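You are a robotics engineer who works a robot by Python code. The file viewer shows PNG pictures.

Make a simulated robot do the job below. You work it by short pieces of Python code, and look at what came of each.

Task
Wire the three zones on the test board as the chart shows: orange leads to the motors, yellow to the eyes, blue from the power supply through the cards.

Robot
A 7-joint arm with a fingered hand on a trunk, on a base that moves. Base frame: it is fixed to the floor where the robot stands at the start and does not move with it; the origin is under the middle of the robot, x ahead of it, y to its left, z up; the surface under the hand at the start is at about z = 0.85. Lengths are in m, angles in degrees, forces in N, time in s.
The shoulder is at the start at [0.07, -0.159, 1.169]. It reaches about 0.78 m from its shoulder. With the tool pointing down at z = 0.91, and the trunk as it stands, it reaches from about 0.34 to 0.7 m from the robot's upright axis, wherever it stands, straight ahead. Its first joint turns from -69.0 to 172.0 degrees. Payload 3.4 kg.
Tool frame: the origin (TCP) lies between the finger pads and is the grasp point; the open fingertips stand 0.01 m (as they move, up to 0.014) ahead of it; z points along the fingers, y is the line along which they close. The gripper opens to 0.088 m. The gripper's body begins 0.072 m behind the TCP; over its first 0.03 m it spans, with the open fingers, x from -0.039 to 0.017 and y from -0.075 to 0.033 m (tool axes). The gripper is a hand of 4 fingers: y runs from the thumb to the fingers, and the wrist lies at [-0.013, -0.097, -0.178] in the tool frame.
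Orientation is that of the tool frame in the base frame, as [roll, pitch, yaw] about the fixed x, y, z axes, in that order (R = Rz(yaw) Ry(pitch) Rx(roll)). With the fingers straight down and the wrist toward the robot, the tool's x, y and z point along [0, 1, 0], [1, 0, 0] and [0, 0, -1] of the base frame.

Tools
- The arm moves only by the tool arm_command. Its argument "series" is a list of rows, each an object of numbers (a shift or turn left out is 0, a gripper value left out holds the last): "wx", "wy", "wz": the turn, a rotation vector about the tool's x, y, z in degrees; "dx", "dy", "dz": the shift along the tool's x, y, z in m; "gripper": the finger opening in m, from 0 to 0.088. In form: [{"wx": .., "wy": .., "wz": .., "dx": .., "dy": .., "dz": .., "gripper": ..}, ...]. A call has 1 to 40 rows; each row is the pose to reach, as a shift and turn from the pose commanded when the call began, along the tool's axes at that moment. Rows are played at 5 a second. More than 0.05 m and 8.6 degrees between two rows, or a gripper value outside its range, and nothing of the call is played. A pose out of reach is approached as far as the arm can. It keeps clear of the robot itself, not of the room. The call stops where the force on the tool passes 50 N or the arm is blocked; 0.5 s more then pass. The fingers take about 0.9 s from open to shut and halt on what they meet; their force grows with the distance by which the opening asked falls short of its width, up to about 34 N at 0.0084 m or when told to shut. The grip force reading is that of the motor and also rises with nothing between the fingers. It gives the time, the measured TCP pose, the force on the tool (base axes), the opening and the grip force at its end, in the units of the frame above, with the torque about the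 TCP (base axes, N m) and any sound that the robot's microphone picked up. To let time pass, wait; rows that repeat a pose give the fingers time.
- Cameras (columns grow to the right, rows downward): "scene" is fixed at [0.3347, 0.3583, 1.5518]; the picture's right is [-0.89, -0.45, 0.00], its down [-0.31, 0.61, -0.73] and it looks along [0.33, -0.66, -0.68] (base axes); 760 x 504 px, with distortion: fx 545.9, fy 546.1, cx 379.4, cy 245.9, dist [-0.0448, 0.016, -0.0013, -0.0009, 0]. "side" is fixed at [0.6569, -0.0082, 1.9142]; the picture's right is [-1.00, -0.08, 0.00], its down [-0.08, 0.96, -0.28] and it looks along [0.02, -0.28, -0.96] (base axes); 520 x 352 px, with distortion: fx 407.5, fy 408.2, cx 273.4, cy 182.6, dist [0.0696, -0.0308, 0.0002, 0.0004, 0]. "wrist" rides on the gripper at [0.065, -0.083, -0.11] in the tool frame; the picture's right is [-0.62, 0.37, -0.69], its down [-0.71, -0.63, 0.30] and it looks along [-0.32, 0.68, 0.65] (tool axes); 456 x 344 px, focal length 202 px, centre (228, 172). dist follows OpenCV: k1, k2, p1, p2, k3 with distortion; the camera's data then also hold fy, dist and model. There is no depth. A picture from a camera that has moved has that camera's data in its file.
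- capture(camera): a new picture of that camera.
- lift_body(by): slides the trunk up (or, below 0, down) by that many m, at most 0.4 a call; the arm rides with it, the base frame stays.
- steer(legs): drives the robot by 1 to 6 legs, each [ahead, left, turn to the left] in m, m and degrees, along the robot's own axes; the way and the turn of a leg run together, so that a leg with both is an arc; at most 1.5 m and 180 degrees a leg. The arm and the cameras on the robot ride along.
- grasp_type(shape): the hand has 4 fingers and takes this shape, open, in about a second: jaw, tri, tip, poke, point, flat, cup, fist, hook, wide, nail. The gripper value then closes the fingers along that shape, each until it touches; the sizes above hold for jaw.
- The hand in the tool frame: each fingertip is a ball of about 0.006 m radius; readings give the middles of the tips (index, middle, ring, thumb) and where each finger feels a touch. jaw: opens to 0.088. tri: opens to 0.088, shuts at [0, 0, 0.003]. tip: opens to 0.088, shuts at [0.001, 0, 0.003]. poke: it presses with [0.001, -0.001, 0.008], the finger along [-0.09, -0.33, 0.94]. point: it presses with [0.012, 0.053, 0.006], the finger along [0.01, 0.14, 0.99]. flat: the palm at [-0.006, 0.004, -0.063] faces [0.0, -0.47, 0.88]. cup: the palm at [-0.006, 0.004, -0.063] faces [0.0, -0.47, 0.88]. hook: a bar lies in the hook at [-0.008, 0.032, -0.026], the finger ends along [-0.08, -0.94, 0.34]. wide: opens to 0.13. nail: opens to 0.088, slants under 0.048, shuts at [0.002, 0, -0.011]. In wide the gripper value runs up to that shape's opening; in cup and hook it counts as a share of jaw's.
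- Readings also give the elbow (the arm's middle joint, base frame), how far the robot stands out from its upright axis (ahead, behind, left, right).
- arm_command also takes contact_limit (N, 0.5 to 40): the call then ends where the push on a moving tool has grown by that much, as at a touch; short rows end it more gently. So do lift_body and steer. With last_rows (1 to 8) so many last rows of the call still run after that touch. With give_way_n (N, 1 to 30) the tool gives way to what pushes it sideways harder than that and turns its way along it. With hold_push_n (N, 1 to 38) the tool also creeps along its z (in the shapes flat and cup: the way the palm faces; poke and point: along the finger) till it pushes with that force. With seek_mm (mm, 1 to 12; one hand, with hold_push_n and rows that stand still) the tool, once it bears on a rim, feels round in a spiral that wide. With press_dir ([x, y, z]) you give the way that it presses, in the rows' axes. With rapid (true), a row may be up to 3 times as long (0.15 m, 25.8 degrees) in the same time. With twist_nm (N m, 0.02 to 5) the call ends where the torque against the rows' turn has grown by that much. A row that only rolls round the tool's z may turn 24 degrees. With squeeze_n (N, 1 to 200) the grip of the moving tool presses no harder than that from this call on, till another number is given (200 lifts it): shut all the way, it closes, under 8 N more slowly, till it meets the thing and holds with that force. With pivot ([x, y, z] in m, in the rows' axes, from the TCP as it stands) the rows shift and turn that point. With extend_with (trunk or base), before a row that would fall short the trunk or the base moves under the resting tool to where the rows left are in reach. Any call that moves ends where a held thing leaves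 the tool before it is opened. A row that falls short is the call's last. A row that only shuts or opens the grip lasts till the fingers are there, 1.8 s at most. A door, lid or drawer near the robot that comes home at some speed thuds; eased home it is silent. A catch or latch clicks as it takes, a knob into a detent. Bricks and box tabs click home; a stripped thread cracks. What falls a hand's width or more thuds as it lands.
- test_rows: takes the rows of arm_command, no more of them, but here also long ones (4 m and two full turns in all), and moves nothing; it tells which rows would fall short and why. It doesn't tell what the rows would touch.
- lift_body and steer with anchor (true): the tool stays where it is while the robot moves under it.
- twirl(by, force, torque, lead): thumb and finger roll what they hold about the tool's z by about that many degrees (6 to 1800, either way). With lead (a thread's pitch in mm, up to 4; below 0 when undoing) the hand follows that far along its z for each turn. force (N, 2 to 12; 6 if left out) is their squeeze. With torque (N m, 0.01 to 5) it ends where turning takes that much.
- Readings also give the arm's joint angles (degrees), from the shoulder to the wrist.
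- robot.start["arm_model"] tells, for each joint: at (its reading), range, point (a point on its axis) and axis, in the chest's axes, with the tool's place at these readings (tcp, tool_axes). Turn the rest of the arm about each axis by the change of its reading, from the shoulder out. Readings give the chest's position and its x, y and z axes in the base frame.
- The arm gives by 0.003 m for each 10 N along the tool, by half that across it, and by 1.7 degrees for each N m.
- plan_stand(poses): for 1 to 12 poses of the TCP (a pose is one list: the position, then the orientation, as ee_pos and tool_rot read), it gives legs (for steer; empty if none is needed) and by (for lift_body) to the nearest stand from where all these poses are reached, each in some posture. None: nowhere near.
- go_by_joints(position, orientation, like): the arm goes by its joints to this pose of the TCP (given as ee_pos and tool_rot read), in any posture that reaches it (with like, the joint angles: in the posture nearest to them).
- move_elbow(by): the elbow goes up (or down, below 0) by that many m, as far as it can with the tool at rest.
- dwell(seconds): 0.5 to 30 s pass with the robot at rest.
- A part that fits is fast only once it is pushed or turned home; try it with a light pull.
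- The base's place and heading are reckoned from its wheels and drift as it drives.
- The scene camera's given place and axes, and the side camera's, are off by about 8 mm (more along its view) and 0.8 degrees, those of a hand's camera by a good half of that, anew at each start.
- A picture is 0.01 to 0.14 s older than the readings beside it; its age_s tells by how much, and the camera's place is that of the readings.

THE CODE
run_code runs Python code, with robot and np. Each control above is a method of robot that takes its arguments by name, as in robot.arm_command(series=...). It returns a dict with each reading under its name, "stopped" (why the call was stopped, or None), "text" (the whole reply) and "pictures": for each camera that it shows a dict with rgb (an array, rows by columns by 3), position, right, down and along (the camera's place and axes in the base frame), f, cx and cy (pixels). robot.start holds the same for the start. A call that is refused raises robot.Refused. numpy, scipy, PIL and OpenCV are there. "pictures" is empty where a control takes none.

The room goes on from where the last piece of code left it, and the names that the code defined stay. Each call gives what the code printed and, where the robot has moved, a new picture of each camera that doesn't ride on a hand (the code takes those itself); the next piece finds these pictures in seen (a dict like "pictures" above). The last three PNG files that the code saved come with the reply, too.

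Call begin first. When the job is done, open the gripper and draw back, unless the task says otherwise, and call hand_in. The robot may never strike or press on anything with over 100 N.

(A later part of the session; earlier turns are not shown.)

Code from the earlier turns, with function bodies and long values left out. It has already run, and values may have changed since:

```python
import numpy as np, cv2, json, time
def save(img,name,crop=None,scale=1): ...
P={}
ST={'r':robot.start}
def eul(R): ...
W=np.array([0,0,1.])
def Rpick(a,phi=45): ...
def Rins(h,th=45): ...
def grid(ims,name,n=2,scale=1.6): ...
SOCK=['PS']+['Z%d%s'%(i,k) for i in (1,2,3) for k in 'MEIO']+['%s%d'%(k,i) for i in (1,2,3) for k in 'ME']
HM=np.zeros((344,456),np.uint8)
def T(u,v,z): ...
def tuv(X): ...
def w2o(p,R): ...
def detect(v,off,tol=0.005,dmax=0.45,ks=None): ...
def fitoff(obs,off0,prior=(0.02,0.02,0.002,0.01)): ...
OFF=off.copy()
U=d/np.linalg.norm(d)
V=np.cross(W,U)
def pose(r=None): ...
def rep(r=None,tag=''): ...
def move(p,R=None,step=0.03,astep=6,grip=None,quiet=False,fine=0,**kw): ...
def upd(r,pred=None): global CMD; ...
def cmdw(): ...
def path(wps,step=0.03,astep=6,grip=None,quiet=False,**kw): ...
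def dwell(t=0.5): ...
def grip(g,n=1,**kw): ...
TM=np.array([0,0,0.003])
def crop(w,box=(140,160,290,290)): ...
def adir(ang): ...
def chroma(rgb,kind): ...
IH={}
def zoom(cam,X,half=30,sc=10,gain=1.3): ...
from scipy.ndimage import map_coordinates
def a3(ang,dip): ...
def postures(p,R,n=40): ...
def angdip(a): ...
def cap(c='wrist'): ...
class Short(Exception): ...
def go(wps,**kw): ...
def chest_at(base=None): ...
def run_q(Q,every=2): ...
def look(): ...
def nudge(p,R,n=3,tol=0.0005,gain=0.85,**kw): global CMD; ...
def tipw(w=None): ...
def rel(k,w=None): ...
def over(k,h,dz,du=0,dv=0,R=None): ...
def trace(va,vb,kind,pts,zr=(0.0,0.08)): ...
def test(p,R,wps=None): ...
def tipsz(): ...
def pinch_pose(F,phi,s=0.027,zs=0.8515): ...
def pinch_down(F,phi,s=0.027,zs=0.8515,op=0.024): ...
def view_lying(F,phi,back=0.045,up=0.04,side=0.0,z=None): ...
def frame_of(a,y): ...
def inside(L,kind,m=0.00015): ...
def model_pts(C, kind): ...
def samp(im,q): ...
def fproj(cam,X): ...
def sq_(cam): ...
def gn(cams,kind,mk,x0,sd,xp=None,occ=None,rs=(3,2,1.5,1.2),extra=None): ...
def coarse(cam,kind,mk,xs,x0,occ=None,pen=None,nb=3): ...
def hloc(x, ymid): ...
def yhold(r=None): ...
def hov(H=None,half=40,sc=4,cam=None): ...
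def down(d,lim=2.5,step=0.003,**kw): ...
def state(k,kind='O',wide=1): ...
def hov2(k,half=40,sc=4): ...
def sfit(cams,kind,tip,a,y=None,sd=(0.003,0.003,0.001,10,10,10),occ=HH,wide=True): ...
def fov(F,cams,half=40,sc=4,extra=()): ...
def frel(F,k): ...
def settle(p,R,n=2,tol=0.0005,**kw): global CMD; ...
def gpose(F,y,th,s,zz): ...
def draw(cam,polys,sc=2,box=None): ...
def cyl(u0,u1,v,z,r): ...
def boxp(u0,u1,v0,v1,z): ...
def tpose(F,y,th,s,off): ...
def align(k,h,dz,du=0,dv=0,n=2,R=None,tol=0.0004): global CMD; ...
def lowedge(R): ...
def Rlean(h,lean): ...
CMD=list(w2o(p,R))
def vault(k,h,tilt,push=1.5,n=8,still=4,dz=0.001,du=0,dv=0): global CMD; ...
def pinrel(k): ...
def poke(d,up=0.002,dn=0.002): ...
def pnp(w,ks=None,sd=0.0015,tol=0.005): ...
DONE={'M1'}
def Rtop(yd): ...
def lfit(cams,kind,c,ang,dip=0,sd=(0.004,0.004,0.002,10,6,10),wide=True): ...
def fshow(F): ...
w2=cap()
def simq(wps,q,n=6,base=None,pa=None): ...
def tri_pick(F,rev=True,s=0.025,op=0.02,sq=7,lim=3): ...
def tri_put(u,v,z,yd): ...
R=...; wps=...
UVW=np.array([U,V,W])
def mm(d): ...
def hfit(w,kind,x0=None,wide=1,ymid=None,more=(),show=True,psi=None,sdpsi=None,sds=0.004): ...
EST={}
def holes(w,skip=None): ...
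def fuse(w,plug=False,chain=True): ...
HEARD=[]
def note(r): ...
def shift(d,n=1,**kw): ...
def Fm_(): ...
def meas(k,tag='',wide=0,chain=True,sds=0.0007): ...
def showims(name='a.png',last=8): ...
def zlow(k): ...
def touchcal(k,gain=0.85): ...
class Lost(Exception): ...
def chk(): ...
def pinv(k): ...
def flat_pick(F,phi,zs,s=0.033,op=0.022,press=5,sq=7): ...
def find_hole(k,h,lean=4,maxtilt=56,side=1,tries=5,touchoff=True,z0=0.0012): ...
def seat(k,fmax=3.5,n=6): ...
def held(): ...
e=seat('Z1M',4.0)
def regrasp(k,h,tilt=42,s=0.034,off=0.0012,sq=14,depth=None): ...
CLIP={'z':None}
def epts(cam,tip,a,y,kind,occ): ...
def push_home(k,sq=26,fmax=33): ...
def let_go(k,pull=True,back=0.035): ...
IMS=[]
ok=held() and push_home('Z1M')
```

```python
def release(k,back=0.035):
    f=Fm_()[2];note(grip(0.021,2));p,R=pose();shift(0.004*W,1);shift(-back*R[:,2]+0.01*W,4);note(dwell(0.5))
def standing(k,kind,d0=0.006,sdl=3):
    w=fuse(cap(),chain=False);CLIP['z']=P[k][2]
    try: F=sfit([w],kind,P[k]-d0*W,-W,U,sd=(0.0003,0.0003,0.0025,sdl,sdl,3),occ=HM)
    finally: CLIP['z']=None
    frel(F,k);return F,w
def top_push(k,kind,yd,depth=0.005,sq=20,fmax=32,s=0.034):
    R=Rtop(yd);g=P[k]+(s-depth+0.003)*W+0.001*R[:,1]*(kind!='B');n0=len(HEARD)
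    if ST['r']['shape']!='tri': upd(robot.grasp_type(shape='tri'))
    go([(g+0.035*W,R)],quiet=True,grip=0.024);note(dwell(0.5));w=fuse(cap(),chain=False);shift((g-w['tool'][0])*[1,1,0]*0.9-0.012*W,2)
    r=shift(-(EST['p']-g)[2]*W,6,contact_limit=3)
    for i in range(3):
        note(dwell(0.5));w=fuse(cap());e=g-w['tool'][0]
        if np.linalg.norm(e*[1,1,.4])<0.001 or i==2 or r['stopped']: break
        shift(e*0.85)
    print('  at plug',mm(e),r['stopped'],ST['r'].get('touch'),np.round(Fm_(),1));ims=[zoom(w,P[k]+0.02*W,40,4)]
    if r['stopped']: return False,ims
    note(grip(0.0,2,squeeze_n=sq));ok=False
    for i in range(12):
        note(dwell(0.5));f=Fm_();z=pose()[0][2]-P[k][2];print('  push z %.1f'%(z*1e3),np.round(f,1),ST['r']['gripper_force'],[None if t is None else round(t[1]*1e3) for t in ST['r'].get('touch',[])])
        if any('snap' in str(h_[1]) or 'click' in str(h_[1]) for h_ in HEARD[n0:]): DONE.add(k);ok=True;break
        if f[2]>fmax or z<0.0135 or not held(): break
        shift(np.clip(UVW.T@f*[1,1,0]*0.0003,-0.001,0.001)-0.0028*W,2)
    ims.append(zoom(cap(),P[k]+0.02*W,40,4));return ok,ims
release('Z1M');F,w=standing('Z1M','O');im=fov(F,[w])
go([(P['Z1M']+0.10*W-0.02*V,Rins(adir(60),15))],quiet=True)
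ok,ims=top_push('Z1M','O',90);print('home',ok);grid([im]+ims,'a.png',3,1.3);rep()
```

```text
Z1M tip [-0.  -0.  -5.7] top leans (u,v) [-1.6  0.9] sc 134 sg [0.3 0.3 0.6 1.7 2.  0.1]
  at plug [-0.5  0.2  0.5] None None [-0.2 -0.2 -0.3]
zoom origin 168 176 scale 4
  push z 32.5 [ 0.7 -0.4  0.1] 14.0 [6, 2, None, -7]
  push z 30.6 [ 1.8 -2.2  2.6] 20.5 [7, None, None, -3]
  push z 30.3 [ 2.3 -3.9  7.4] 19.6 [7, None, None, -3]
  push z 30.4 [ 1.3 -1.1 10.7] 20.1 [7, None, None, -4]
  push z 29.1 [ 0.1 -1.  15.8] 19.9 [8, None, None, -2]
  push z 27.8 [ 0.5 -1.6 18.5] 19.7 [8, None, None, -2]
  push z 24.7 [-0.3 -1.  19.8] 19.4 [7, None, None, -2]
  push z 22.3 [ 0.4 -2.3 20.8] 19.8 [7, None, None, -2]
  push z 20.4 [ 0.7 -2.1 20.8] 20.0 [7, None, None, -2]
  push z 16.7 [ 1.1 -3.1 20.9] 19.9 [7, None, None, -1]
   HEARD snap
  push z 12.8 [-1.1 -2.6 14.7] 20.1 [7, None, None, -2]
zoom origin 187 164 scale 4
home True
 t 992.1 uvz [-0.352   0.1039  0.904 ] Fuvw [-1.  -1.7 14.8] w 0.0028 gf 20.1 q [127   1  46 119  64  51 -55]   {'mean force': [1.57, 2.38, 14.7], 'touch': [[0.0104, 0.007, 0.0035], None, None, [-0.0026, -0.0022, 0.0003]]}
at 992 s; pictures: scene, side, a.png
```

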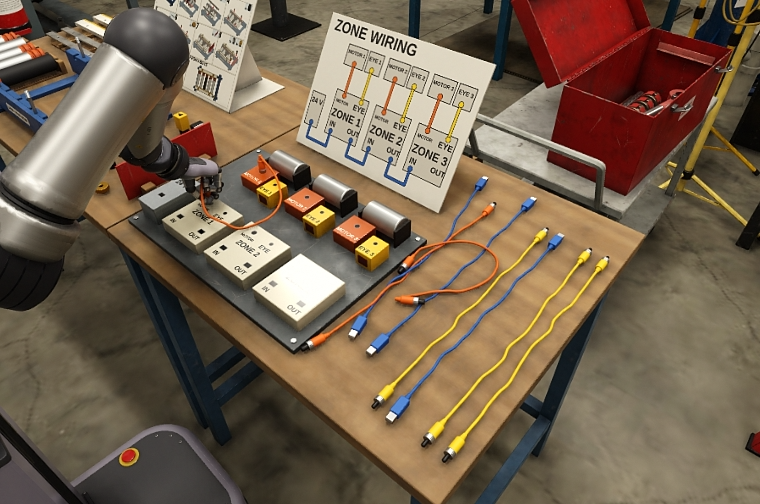

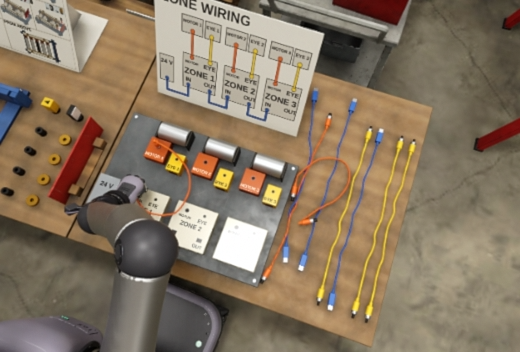

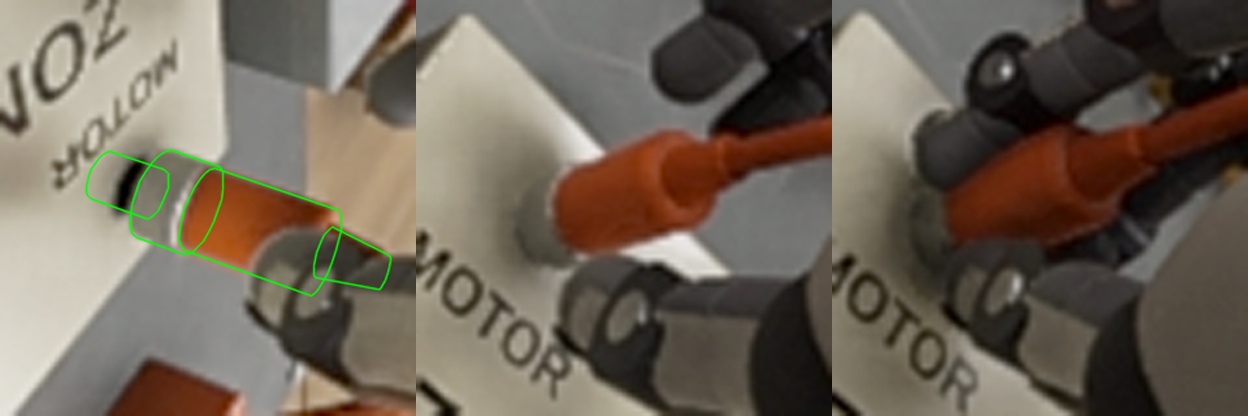

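```python
def top_off(k,kind):
    f=Fm_()[2];note(grip(0.022,2));note(dwell(0.5));w=fuse(cap(),chain=False);g=P[k]+0.022*W;shift((g-w['tool'][0])*0.9,2)
    note(grip(0.0,2,squeeze_n=4));r=shift(0.005*W,5,contact_limit=2.0);note(dwell(0.5));print('   pull',np.round(Fm_(),1));note(grip(0.024,2))
    p,R=pose();shift(0.03*W-0.004*R[:,0],4,contact_limit=3);note(dwell(0.5));F,w=standing(k,kind,0.009,1);return fov(F,[w])
im=top_off('Z1M','O');shift(0.07*W,4,contact_limit=3);dwell(0.5);rep()
save(im,'a.png',scale=1.5); s=cap('scene'); save(s['rgb'][100:400,120:520],'s.png',scale=2.5); save(cap()['rgb'],'w.png',scale=2)
```

```text
pull [ 0.8 -0.3  0.3]
Z1M tip [-0.2  0.2 -9.3] top leans (u,v) [-1.4  1.4] sc 127 sg [0.3 0.3 0.9 0.6 0.8 0.1]
 t 1006.8 uvz [-0.3487  0.1079  1.0054] Fuvw [ 0.4 -0.7  0.2] w 0.0215 gf 0.0 q [141   9  54 120  85  52 -75]   {'mean force': [0.45, -0.07, -0.22]}
at 1007 s; pictures: scene, side, a.png, s.png, w.png
```

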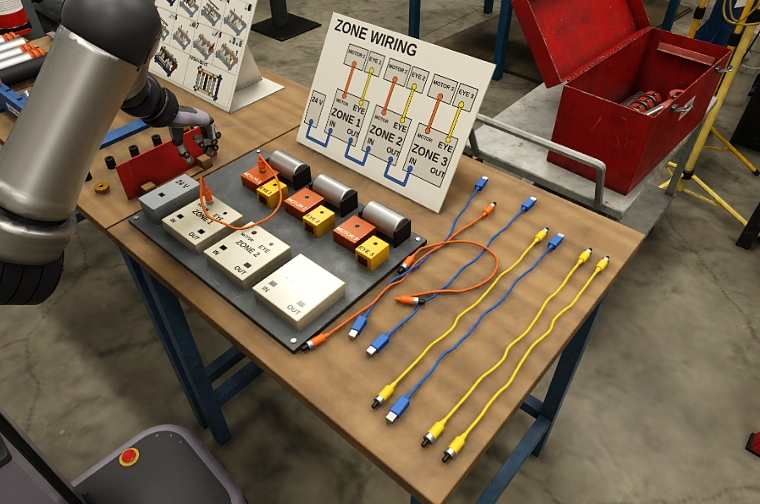

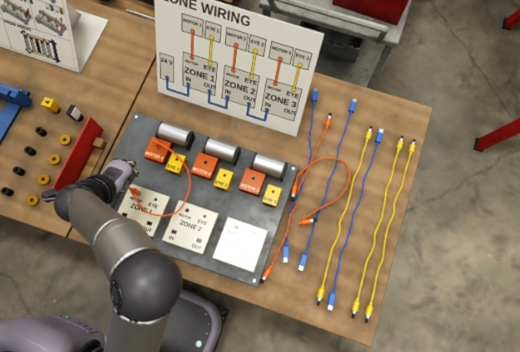

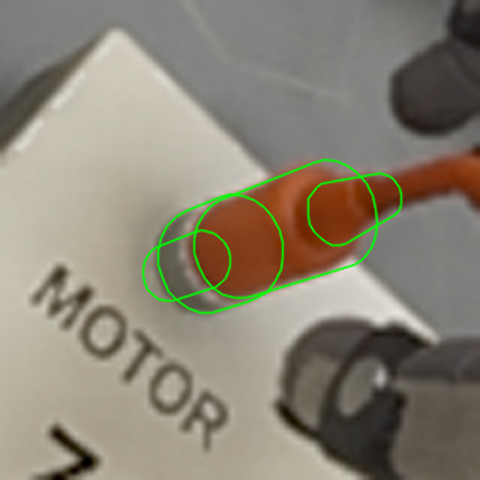

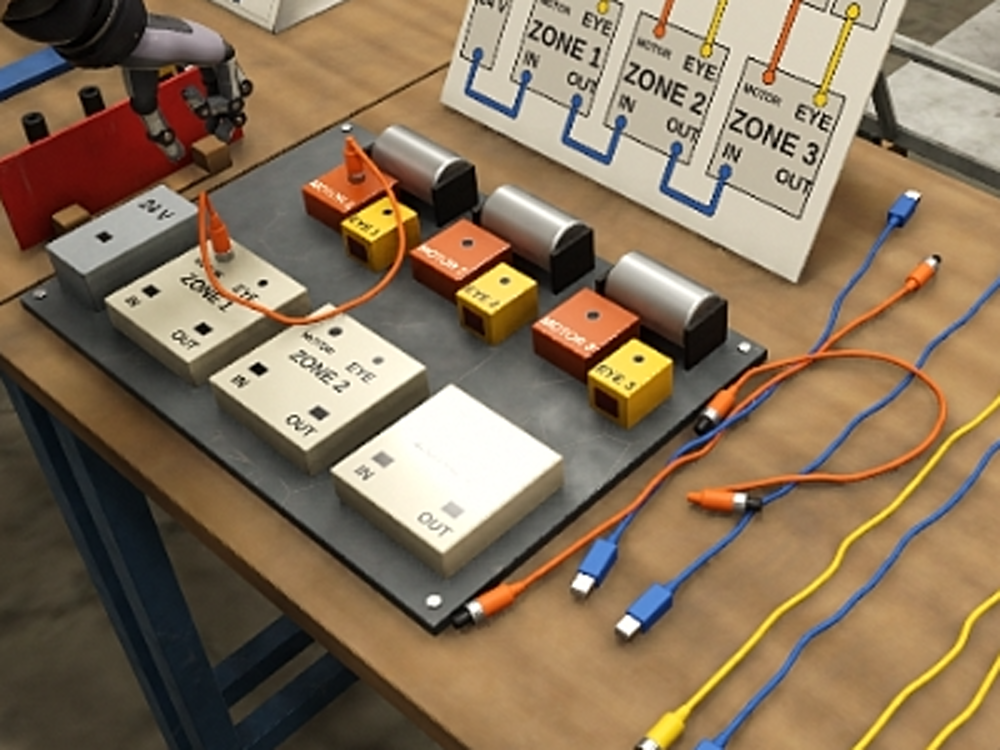

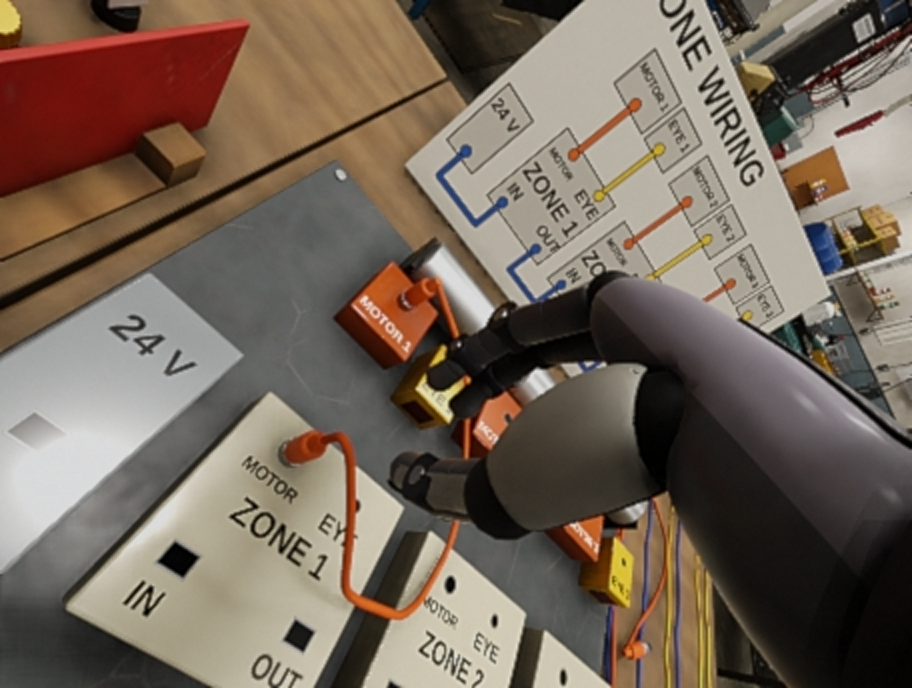

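```python
def cable3d(cams,kind,ur,vr,zr,res=0.002,thr=None):
    us,vs,zs=[np.arange(a,b,res) for a,b in(ur,vr,zr)];G=np.stack(np.meshgrid(us,vs,zs,indexing='ij'),-1).reshape(-1,3);X=T(0,0,0)+G@UVW;S=[]
    for c in cams:
        ch=chroma(c['rgb'],kind).astype(np.float32);k=9 if c['cam']!='wrist' else 17
        m=cv2.morphologyEx(ch,cv2.MORPH_TOPHAT,cv2.getStructuringElement(cv2.MORPH_ELLIPSE,(k,k)))*(ch>(thr or 8));m=cv2.GaussianBlur(m,(0,0),0.8)
        q=fproj(c,X);S.append(np.clip(map_coordinates(m,[q[:,1],q[:,0]],order=1)/np.percentile(m[m>3],90),0,1.2))
    return G,np.prod(S,0)**(1/len(cams))
def cpoint(cams,kind,c,rad=0.02,zr=None):
    G,S=cable3d(cams,kind,(c[0]-rad,c[0]+rad),(c[1]-rad,c[1]+rad),zr or (c[2]-0.03,c[2]+0.03),0.0015);k=S>0.75*S.max();g=G[k];w_=S[k]**4
    m=(g*w_[:,None]).sum(0)/w_.sum();ev,vec=np.linalg.eigh(((g-m).T*w_)@(g-m)/w_.sum());t=vec[:,2];t=t*np.sign(t[1] if abs(t[1])>.3 else t[0])
    print('cable at',np.round(m,4),'ang %.0f'%np.degrees(np.arctan2(t[1],t[0])),'slope %.0f'%np.degrees(np.arcsin(t[2])),'spread',np.round(np.sqrt(ev)*1e3,1),'max %.2f'%S.max());return m,t
s=cap('scene');sd=cap('side');w=fuse(cap(),chain=False)
G,S=cable3d([s,sd],'O',(-.40,-.2),(.04,.28),(.88,.99))
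k=S>0.55;im=np.zeros((480,400,3),np.uint8);o=np.argsort(S[k])
for g_ in G[k][o]: cv2.circle(im,(int((g_[0]+.4)*2000),int((.28-g_[1])*2000)),2,[int(t) for t in cv2.applyColorMap(np.uint8([[(g_[2]-.88)/.11*255]]),cv2.COLORMAP_JET)[0,0,::-1]],-1)
save(im,'a.png')
for c in [(-.25,.10,.91),(-.245,.14,.91),(-.26,.18,.91)]: cpoint([s,sd],'O',c,0.015)
cpoint([s,sd,w],'O',(-.25,.10,.91),0.015)
```

```text
cable at [-0.2471  0.0917  0.8985] ang 60 slope -11 spread [ 1.7  3.8 11.8] max 1.08
cable at [-0.2345  0.1424  0.891 ] ang 96 slope -13 spread [1.3 4.2 8.5] max 1.20
cable at [-0.2471  0.184   0.8866] ang 85 slope 74 spread [ 1.3  5.3 12.1] max 1.16
cable at [-0.2432  0.0956  0.8982] ang 65 slope -17 spread [ 1.2  2.  12.1] max 1.11
at 1007 s; pictures: a.png
```

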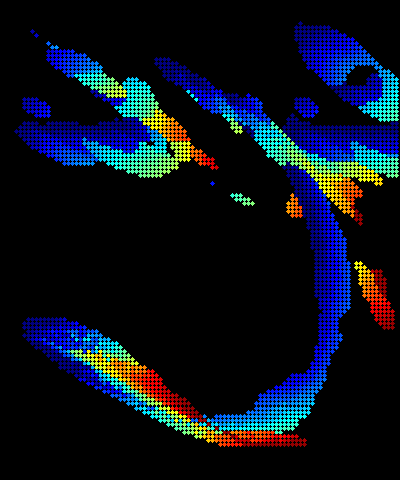

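```python
def cable_grab(m,ang,deep=0.004,op=0.03,sq=9,zmin=None):
    R=Rtop(ang);g=T(*m)-deep*W
    if ST['r']['shape']!='tri': upd(robot.grasp_type(shape='tri'))
    go([(g+0.04*W,R)],quiet=True,grip=op);r=move(g,R,step=0.005,contact_limit=2.5,quiet=True)
    w=cap();r=grip(0.0,2,squeeze_n=sq);print('grab',tuv(pose()[0]),r.get('touch'),r['gripper_width']);return R,w
go([(T(-.3,.13,1.02),Rtop(130)),(T(-.235,.155,.97),Rtop(182))],quiet=True)
R,w=cable_grab((-.2355,.155,.891),182);w2=cap()
wps=[(T(-.245,.16,.96),R),(T(-.31,.18,1.04),Rtop(175)),(T(-.40,.2,1.03),Rtop(165)),(T(-.45,.21,.97),Rtop(160)),(T(-.455,.215,.905),Rtop(160))]
print(test(None,None,wps));grid([crop(w),crop(w2)],'a.png',2,1)
```

```text
Traceback (most recent call last):
  File "code146", line 6, in <module>
    go([(T(-.3,.13,1.02),Rtop(130)),(T(-.235,.155,.97),Rtop(182))],quiet=True)
    ~~^^^^^^^^^^^^^^^^^^^^^^^^^^^^^^^^^^^^^^^^^^^^^^^^^^^^^^^^^^^^^^^^^^^^^^^^
  File "code52", line 18, in go
    if not t.startswith('every'): raise Short(t)
                                  ^^^^^^^^^^^^^^
Short: would fall short: row 8, 9, 10, 11, 12 (row 8: joint 7 at its end (1 is at the shoulder); short by 0.009 m and 6.0 degrees; another posture of the arm reaches the last pose; with extend_with the robot looks for a place from which the rows are in reach)
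at 1007 s; pictures: scene, side
```

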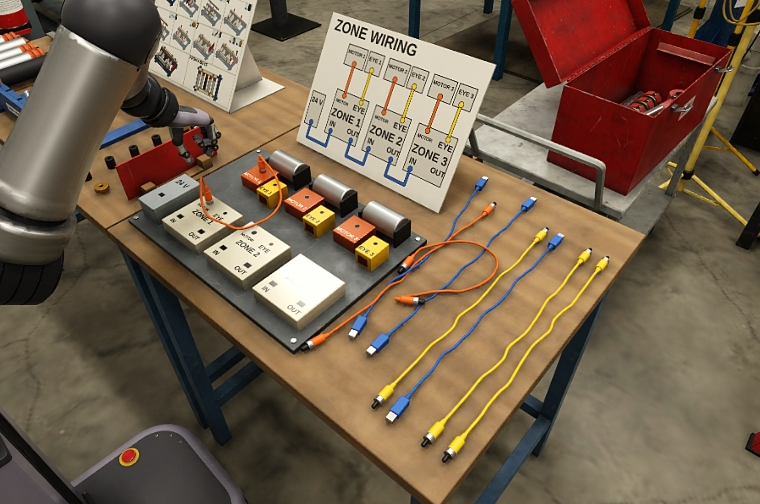

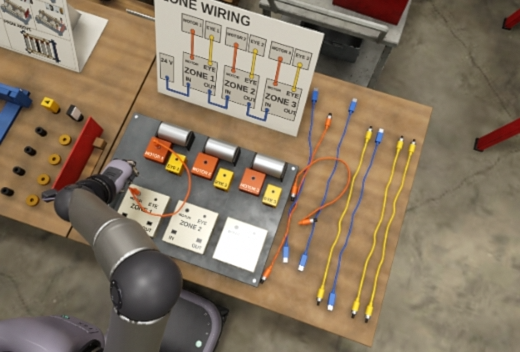

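```python
def bestq(p,R,then=(),n=24):
    o=postures(p,R,n);out=[]
    for sc,q,el in o[:8]:
        wst=simq(then,q,4)[1] if then else 20
        out.append((min(wst,20)*1.5+0.5*sc-0.1*abs(q[4])-0.03*np.abs(q-np.array(ST['r']['joint angles'])).sum()-(100 if wst<0 else 0),q,wst))
    out.sort(key=lambda t:-t[0]);return out
def reach(p,R,then=(),zs=1.04,force=False,**kw):
    then=list(then)
    if not force and test(None,None,[(p,R)]+then).startswith('every'): return go([(p,R)],quiet=True,**kw)
    p0,R0=cmdw();ph=p.copy();ph[2]=max(p[2],zs);o=bestq(ph,R,[(p,R)]+then)
    if not o: raise Short('no posture')
    if p0[2]<zs-0.01: path([(np.r_[p0[:2],zs],R0)],quiet=True)
    print('posture',np.round(o[0][1]),'margin',round(o[0][2]));po,Ro=w2o(ph,R)
    r=note(upd(robot.go_by_joints(position=[float(t) for t in po],orientation=[float(t) for t in eul(Ro)],like=[float(t) for t in o[0][1]])))
    if r['stopped']: raise Short(r['stopped'])
    return go([(p,R)],quiet=True,**kw)
R=Rtop(182)
wps=[(T(-.245,.16,.96),R),(T(-.31,.18,1.04),Rtop(175)),(T(-.40,.2,1.03),Rtop(165)),(T(-.45,.21,.97),Rtop(160)),(T(-.455,.215,.905),Rtop(160))]
reach(T(-.235,.155,.97),R,[(T(-.235,.155,.885),R)]+wps)
R,w=cable_grab((-.2355,.155,.891),182);w2=cap()
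print(test(None,None,wps));grid([crop(w),crop(w2)],'a.png',2,1)
```

```text
posture [125.  39.  54.  93. -29. -58. -65.] margin 19
grab [-0.2348  0.1554  0.888 ] None 0.0
every row is in reach
at 1017 s; pictures: scene, side, a.png
```

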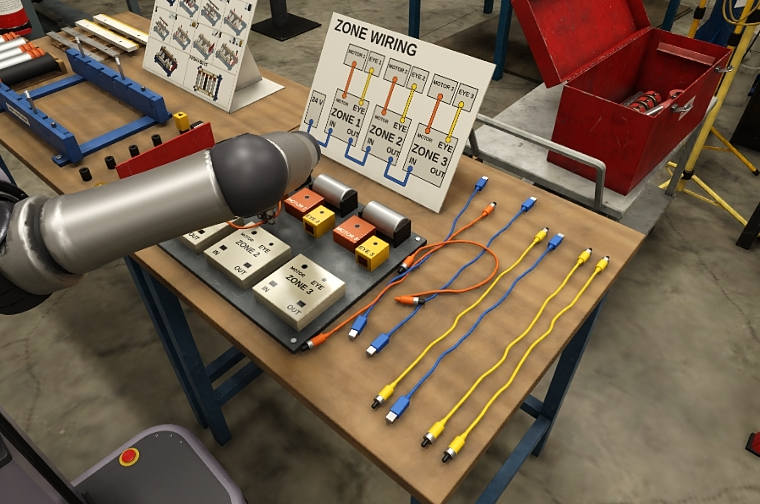

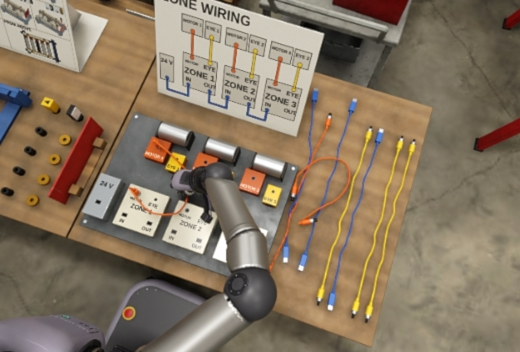

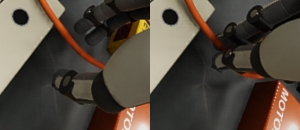

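```python
r=path(wps,step=0.02,contact_limit=4);s1=cap('scene')
if not r['stopped']:
    grip(0.03,2);p,R=cmdw();r=move(p+0.10*W,R,step=0.02,contact_limit=3)
    go([(T(-.3,.08,1.08),Rtop(160))],quiet=True)
s=cap('scene');grid([s1['rgb'][100:300,120:380],s['rgb'][100:300,120:380]],'a.png',2,2.4)
```

```text
t 1034.3 uvz [-0.4549  0.2148  0.9056] Fuvw [ 0.   0.3 -0.5] w 0.0 gf 9.0 q [109  -5  46  68 -24 -27 -38]   {}
e 0.8mm 0.2deg t 1040.2 uvz [-0.4552  0.2157  1.0052] Fuvw [-0.2  0.1  0.2] w 0.0292 gf 0.0 q [120  -4  50  68 -21 -37 -36]   {}
at 1042 s; pictures: scene, side, a.png
```

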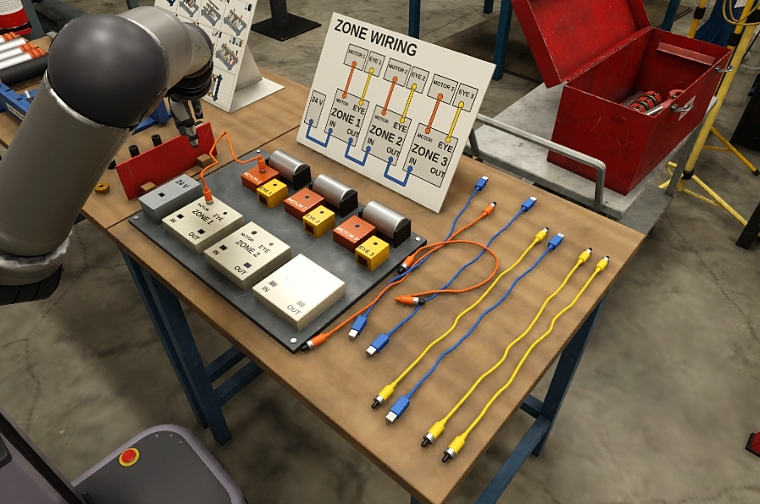

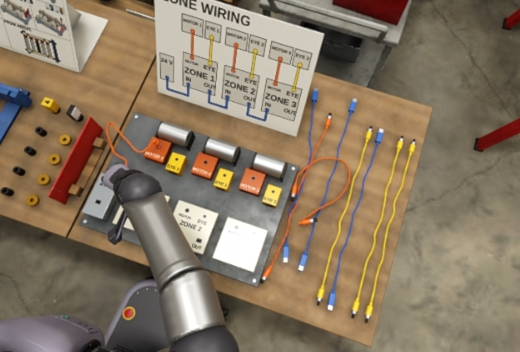

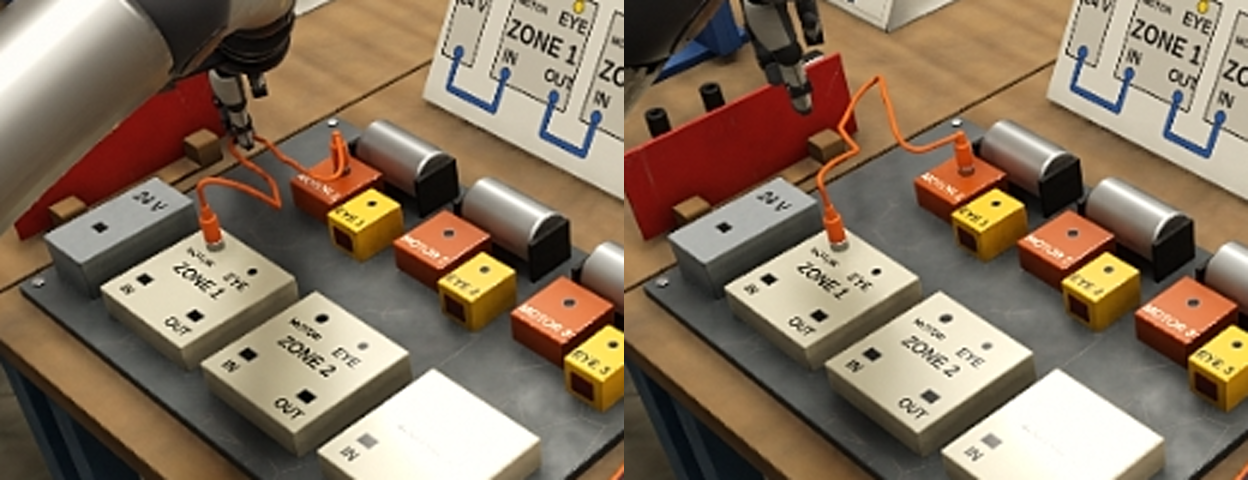

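```python
def look_tri(kind,c,ang,rev=True,dip=0,sdz=0.002):
    R=Rtop(ang+(90 if rev else -90));g=T(*c)
    if ST['r']['shape']!='tri': upd(robot.grasp_type(shape='tri'))
    reach(g+0.05*W-0.018*R[:,0],R,[(g,R)],grip=0.022);dwell(0.5);w=fuse(cap(),chain=False);s=cap('scene');print(mm(w['d']),w['ks'])
    F=lfit([w],kind,c,ang,dip,sd=(0.005,0.005,sdz,10,4,10));return F,fov(F,[w,s]),w
go([(T(-.1,.1,1.05),Rtop(140))],quiet=True)
F,im,w=look_tri('O',(.08,.188,.859),33);save(im,'a.png',scale=1.4);save(w['rgb'],'w.png',scale=2);rep()
```

```text
[ 0.4 -0.4 -1.1] ['M3', 'E3']
O centre [0.0821 0.1888 0.8588] ang/dip [29.8  0.4] y [ 0.5  -0.87  0.  ] sc 143 sg [0.5 0.9 1.4 1.3 2.5 0.1]
 t 1047.3 uvz [0.0943 0.1965 0.9095] Fuvw [ 0.3 -0.  -0.4] w 0.0203 gf 0.1 q [126  62  25  76 -29 -39 -60]   {'mean force': [0.52, 0.14, 0.32]}
at 1047 s; pictures: scene, side, a.png, w.png
```

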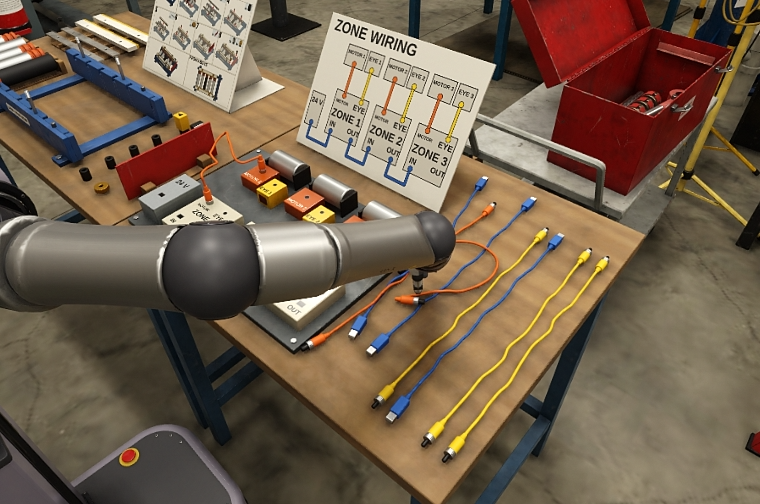

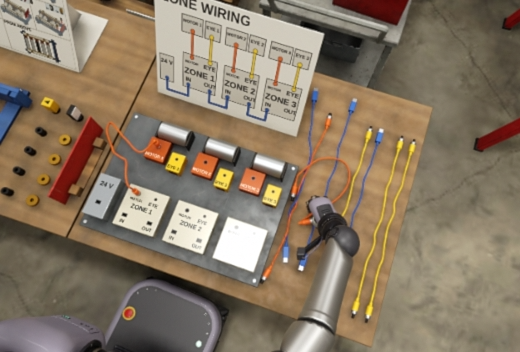

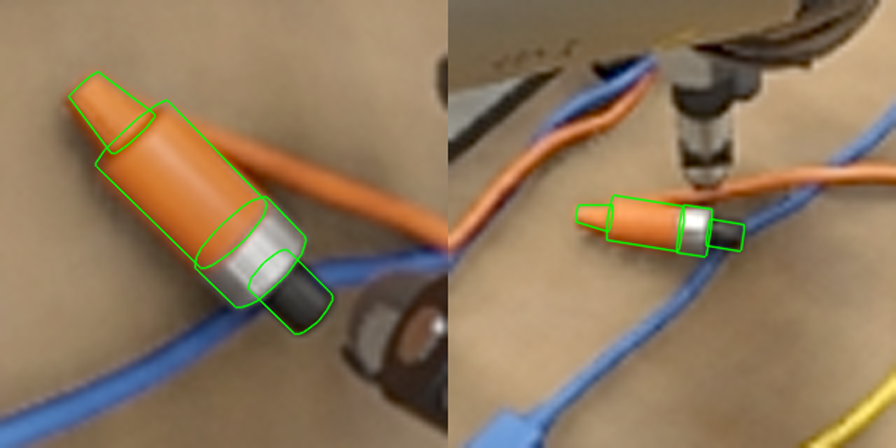

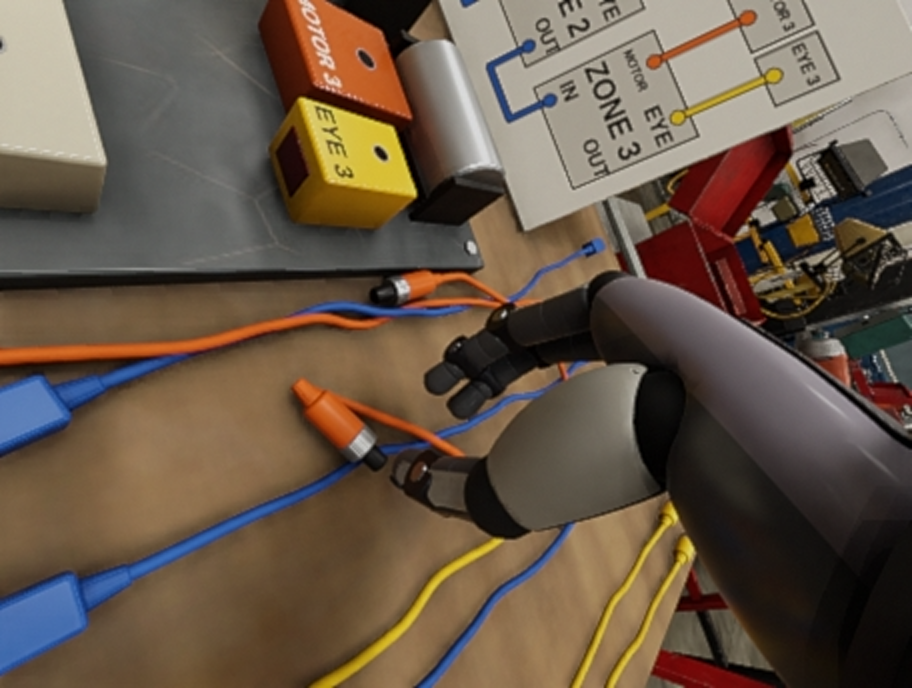

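```python
an=angdip(F['a'])[0];rear=F['tip']-0.05*F['a'];rear[2]=0.8515+0.0148
def cg(a): return rear+0.029*adir(a),Rtop(a+90)
p,R=cg(an);go([(p+0.02*W,R)],quiet=True,grip=0.017);r=move(p,R,step=0.005,contact_limit=2);
r=go([cg(a) for a in np.linspace(an,an-100,11)[1:]],quiet=True);p,R=cmdw();move(p+0.035*W,R,quiet=True,grip=0.022)
c=tuv(rear+0.025*adir(an-92));F,im,w=look_tri('O',(c[0],c[1],.859),an-92);save(im,'a.png',scale=1.4);rep()
```

```text
e 1.1mm 0.3deg t 1049.2 uvz [0.086  0.1906 0.8673] Fuvw [-0.2  0.5  0.4] w 0.0165 gf 0.1 q [121  63  25  79 -28 -31 -60]   {}
[0. 0. 0.] []
O centre [0.075  0.1405 0.8603] ang/dip [-38.8  -0.1] y [-0.63 -0.78  0.  ] sc 64 sg [1.2 0.7 1.6 1.2 2.8 0.1]
 t 1056.1 uvz [0.0823 0.1387 0.9085] Fuvw [-0.2  1.  -0.4] w 0.0222 gf 0.1 q [131 -10 -30 111  39  -1  12]   {'mean force': [0.06, -0.03, 0.11]}
at 1056 s; pictures: scene, side, a.png
```

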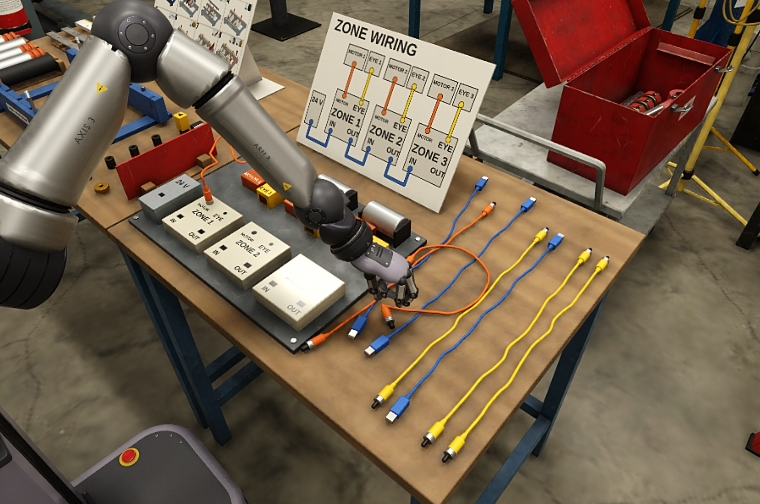

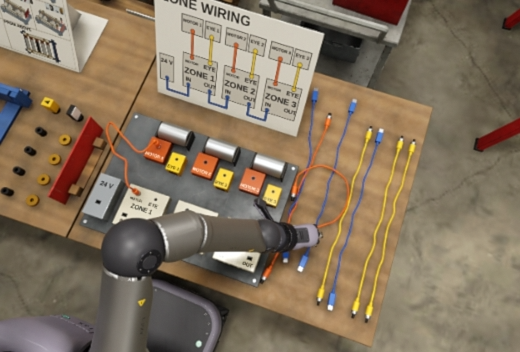

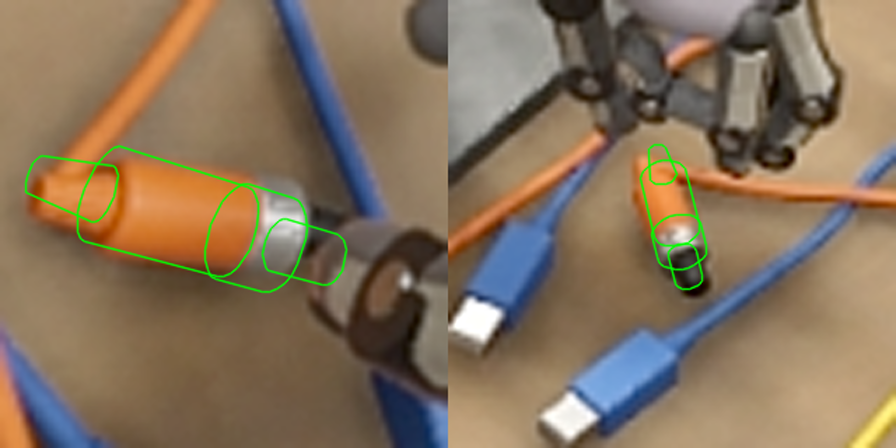

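```python
def lfit(cams,kind,c,ang,dip=0,sd=(0.004,0.004,0.002,10,6,10),wide=True):
    best=None
    for da in ((0,-22,22) if wide else (0,)):
        a=a3(ang+da,dip);F=sfit(cams,kind,T(*c)+a*0.025,a,np.cross(adir(ang+da),W),sd=sd,occ=HM,wide=wide)
        if best is None or F['sc']>best['sc']: best=F
    fshow(best);return best
F=lfit([w,cap('scene')],'O',(.075,.141,.8585),-25,0,sd=(.004,.004,.001,8,3,1));save(fov(F,[w,cap('scene')]),'a.png',scale=1.4)
def tri_pick(F,rev=True,s=0.026,op=0.02,sq=7,lim=3,deep=0.005):
    an=angdip(F['a'])[0];R=Rtop(an+(90 if rev else -90));g=F['tip']-F['a']*s
    go([(g+0.022*W,R)],quiet=True,grip=op);dwell(0.5);w=fuse(cap(),chain=False);shift((g-w['tool'][0])*[1,1,0]*0.9-0.008*W,2)
    r=shift(-(0.014+deep)*W,6,contact_limit=lim);print('down',tipsz(),r.get('touch'),r['contact_force'])
    r=grip(0.0,2,squeeze_n=sq);rep(r);return R
if F['sc']>250:
  R=tri_pick(F)
  if held():
    p,R=cmdw()
    wps=[(p+0.05*W,R),(T(.06,.04,1.0),Rtop(35)),(T(-.02,.05,.96),Rtop(5))]
    r=go(wps,step=0.025,quiet=True);rep(r)
```

```text
O centre [0.0766 0.1398 0.858 ] ang/dip [-35.3  -0.7] y [-0.58 -0.82  0.  ] sc 271 sg [0.3 0.3 0.5 0.7 1.5 0.1]
down [array([0.0806, 0.1563, 0.8575]), array([0.0664, 0.1268, 0.8591])] [[0.0072, 0.0173, 0.01], None, None, None] [0.2, 0.5, 0.2]
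 t 1062.1 uvz [0.0777 0.1402 0.8606] Fuvw [-0.4  0.5  0.3] w 0.0102 gf 6.9 q [134  18 -18 112  12  17  -4]   {'mean force': [0.02, 0.15, 0.59], 'touch': [[0.0063, 0.0056, 0.0026], [-0.0085, 0.0073, 0.0022], None, [0.0011, -0.0097, 0.0041]]}
 t 1067.5 uvz [-0.0201  0.0497  0.9604] Fuvw [0.5 0.7 0.1] w 0.0106 gf 7.2 q [134  60  41 131  78 100 -35]   {'touch': [[0.0063, 0.0063, 0.0029], [-0.0081, 0.0066, 0.0032], None, [0.0001, -0.0074, 0.0029]]}
at 1068 s; pictures: scene, side, a.png
```

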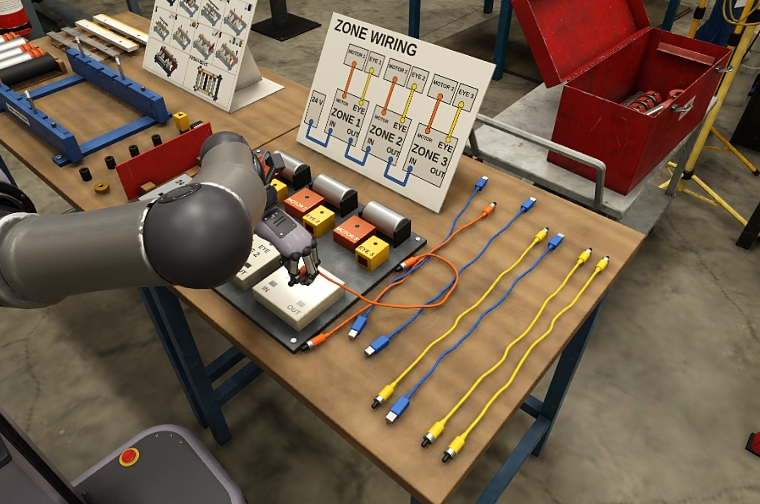

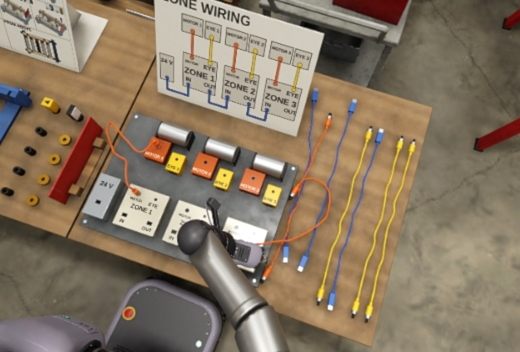

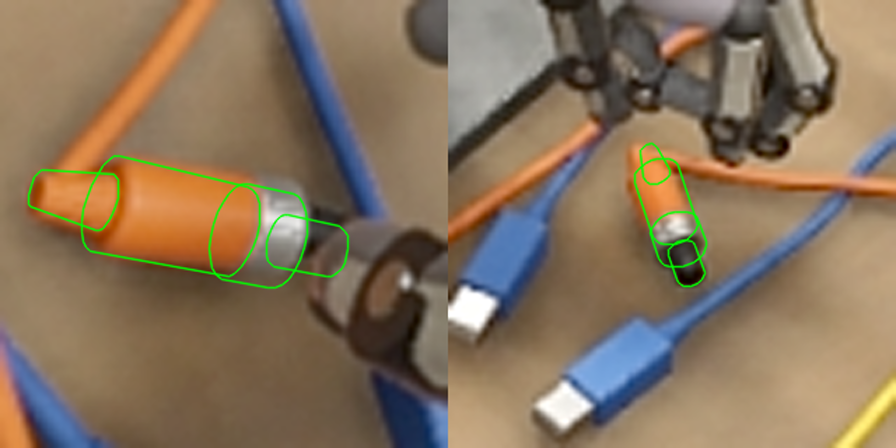

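```python
go([(T(-.061,.085,.93),Rtop(5))],quiet=True);tri_put(-.061,.07,.8912,3)
upd(robot.grasp_type(shape='tip'));grip(0.022,1)
def reloc(ws,prior=(0.01,0.01,0.001,0.01),tol=0.006):
    global OFF
    ks=[k for k in SOCK if k not in DONE]
    for tl in(tol,0.003):
        ob=sum([detect(w['raw'],OFF if tl==tol else o1,tl,0.36,ks=ks) for w in ws],[])
        if len(ob)<3: print('reloc: too few');return
        o1,e=fitoff(ob,OFF,prior)
    print('reloc',len(ob),'rms %.2f'%e,'d',mm((o1-OFF)[:3]),'dyaw %.2f'%np.degrees(o1[3]-OFF[3]));OFF=o1
ws=[]
reach(T(-.26,.13,1.04),Rtop(170));dwell(0.5);ws.append(cap())
for p_,R_ in((T(-.16,.14,1.0),Rtop(178)),(T(-.06,.13,0.99),Rpick(adir(-90),15))):
    go([(p_,R_)],quiet=True);dwell(0.5);ws.append(cap())
reloc(ws)
def look_tip(kind,c,ang,phi=48,sdz=0.0005,then=()):
    R=Rpick(adir(ang),phi);g=T(*c)-0.008*adir(ang)
    if ST['r']['shape']!='tip': upd(robot.grasp_type(shape='tip'))
    reach(g+0.035*W-0.03*adir(ang),R,[(g,R)]+list(then),grip=0.022);dwell(0.5);w=fuse(cap(),chain=False);print(mm(w['d']),w['ks'])
    F=lfit([w],kind,c,ang,0,sd=(0.004,0.004,sdz,8,3,5));return F,fov(F,[w,cap('scene')]),w
F,im,w=look_tip('O',(-.061,.07,.8984),-88);save(im,'a.png',scale=1.4);rep()
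```

```text
reloc 25 rms 0.73 d [-0.8 -0.6 -0.2] dyaw -0.28
[ 0.4  0.3 -0.6] ['Z2O', 'Z3M', 'Z3E', 'Z3I', 'Z3O']
O centre [-0.064   0.0694  0.899 ] ang/dip [-82.    1.4] y [-0.99 -0.14  0.01] sc 206 sg [0.3 0.5 0.5 1.  1.6 0.1]
 t 1090.2 uvz [-0.0626  0.1095  0.9343] Fuvw [-0.7 -0.3 -0.1] w 0.0236 gf 0.1 q [ 104   17    2   47   18 -110  -94]   {'mean force': [0.28, -0.16, -0.04]}
at 1090 s; pictures: scene, side, a.png
```

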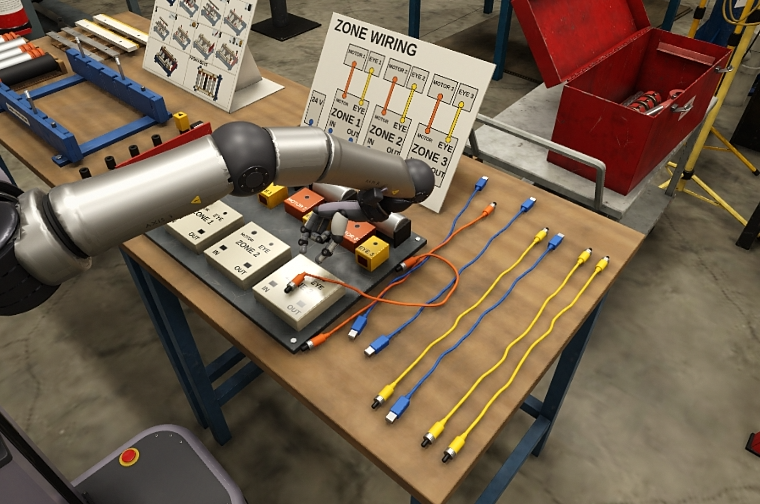

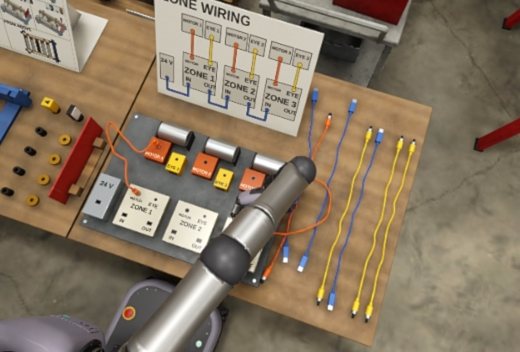

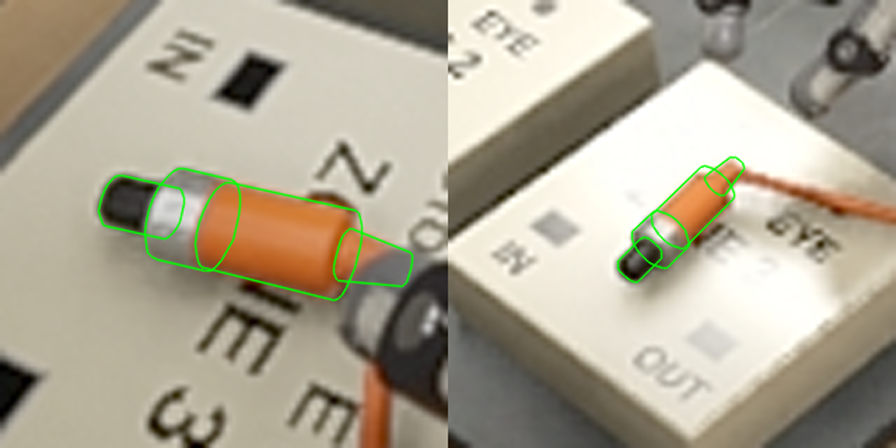

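```python
def flat_pick(F,phi,zs,s=0.033,op=0.022,press=5,sq=7):
    g,R=pinch_pose(F,phi,s,zs);go([(g+0.015*W,R)],quiet=True,grip=op);dwell(0.5);w=fuse(cap(),chain=False)
    F=sfit([w],F['kind'],F['tip'],F['a'],F['y'],sd=(0.0025,0.0025,0.0005,3,2,3),occ=HM,wide=True);fshow(F);im=fov(F,[w])
    g2,R2=pinch_pose(F,phi,s,zs);p=w['tool'][0];shift((g2-p)*[1,1,0]-0.008*W,2)
    r=shift(-0.014*W,7,contact_limit=2.5)
    r=upd(robot.arm_command(series=[dict(dz=0)]*3,hold_push_n=press,press_dir=[float(t) for t in R.T@-W]));w=fuse(cap(),chain=False);p,Rm=w['tool']
    tz=[(p+Rm@np.array(r['fingertips'][i]))[2]-zs for i in(0,3)];t=r.get('touch') or [None]*4
    print('tips above surface',np.round(np.array(tz)*1e3,1),'touch',[x is not None for x in t],r['contact_force'],'lateral %.1f'%((F['c']-p)@Rm[:,1]*1e3))
    if min(tz)>0.008 or max(tz)>0.0095: return None,im
    r=grip(0.0,2,squeeze_n=sq);a=Rm.T@F['a'];IH.update(psi0=np.degrees(np.arcsin(a[1])),sdpsi=1.5)
    hfit(cap(),F['kind'],[s,0.001,np.degrees(np.arctan2(a[0],a[2])),0,0,0],wide=1);print('  w',r['gripper_width'],'gf',r['gripper_force']);return F,im
def plug_in(k,F,zs,mid,h,phi=48,maxtilt=52,lean=4,**kw):
    global IMS
    IMS=[];kind=F['kind'];g,Rp=pinch_pose(F,phi,0.033,zs);CW=[(g+0.025*W,Rp)]+mid+[(P[k]+0.06*W,Rins(adir(h),40))]
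    t=test(None,None,[(g,Rp)]+CW+[(P[k]+0.025*W,Rins(adir(h),maxtilt))])
    if not t.startswith('every'): print(t);return False
    F1,im=flat_pick(F,phi,zs,**kw)
    if F1 is None or not held(): save(im,'a.png');print('no grasp');return False
    ok=False
    try:
        go(CW[:1],quiet=True);hfit(cap(),kind);chk()
        go(CW[1:],quiet=True,step=0.035,astep=8);hfit(cap(),kind);chk()
        ok=find_hole(k,h,lean=lean,touchoff=False,maxtilt=maxtilt,tries=4);print('found',ok)
        if ok: e=seat(k,4.0);ok=e[2]<-0.002
    except (Lost,Short) as e: print('EXC',e)
    showims(last=8);rep();return ok
ok=plug_in('M2',F,.8912,[(T(-.11,.13,.96),Rpick(adir(-80),12)),(T(-.18,.2,.97),Rins(adir(100),25))],100);print(ok)
```

```text
O centre [-0.0639  0.0694  0.899 ] ang/dip [-82.2   1.6] y [-0.99 -0.14  0.01] sc 187 sg [0.3 0.4 0.5 0.9 1.3 0.1]
tips above surface [5.6 6.5] touch [False, False, False, True] [1.1, -0.8, 1.7] lateral -2.4
hand [32.4  1.3 40.1  0.9  0.1  0. ] sc 177
  w 0.0112 gf 3.1
hand [31.9  1.6 38.6  0.3  0.1  0. ] sc 200
hand [32.3  2.2 47.6 -0.9  0.   0. ] sc 146
 hover tip [ 0.7 -0.   6.6] lean [-2.  3.] h [31.9  2.7 47.2 -2.6  0. ] sc177 F [0.1 0.7 0. ] gf 3.4 3 K
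 over  tip [-0.4  0.3  5. ] lean [-2.  3.] h [31.8  2.9 47.  -2.6  0. ] sc182 F [ 0.  -0.1 -0.6] gf 3.7 2 
 poke  tip [-2.5  2.6 -1.9] lean [-2. -0.] h [31.8  0.9 43.7 -2.6  0. ] sc161 F [0.  0.1 0.5] gf 3.2 1 
 lift  tip [-2.1  1.2  1.4] lean [-2.  3.] h [32.6  0.5 46.9 -2.9  0. ] sc165 F [ 0.2  0.  -0. ] gf 3.5 1 
 over  tip [ 1.8 -1.1  3.5] lean [-3.  4.] h [33.   0.2 48.1 -3.   0. ] sc160 F [-0.  -0.2 -0.6] gf 3.1 2 
 over  tip [ 0.6 -1.1  3.8] lean [-3.  5.] h [33.1  0.1 48.7 -3.   0. ] sc166 F [-0.1 -0.  -0.1] gf 3.2 2 
 poke  tip [ 0.4 -0.3 -0.7] lean [-3.  4.] h [32.6 -0.1 48.3 -3.   0. ] sc163 F [-0.3  0.1  0.8] gf 3.2 1 
 more  tip [ 0.9 -1.4 -0.5] lean [-3.  5.] h [31.8  0.1 49.1 -2.9  0. ] sc163 F [-0.9  0.3  2.1] gf 5.6 1 
 more  tip [-0.1 -0.3 -0.6] lean [-3.  3.] h [31.2 -0.6 47.2 -2.9  0. ] sc157 F [-1.8  0.6  4.6] gf 6.8 1 
found True
 seat  tip [ 0.7 -1.2 -0.5] lean [-4.  3.] h [30.6 -0.7 47.2 -3.9  0. ] sc171 F [-1.5  0.4  5.7] gf 7.3 1 
 t 1117.1 uvz [-0.2234  0.2413  0.9236] Fuvw [-0.7  1.7  5.1] w 0.0066 gf 7.3 q [ 115   40   39   99   13  -13 -153]   {'mean force': [1.38, -0.62, 5.69], 'touch': [[0.001, 0.0074, 0.0037], None, None, [-0.0013, -0.0068, 0.0017]]}
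False
at 1117 s; pictures: scene, side, a.png
```

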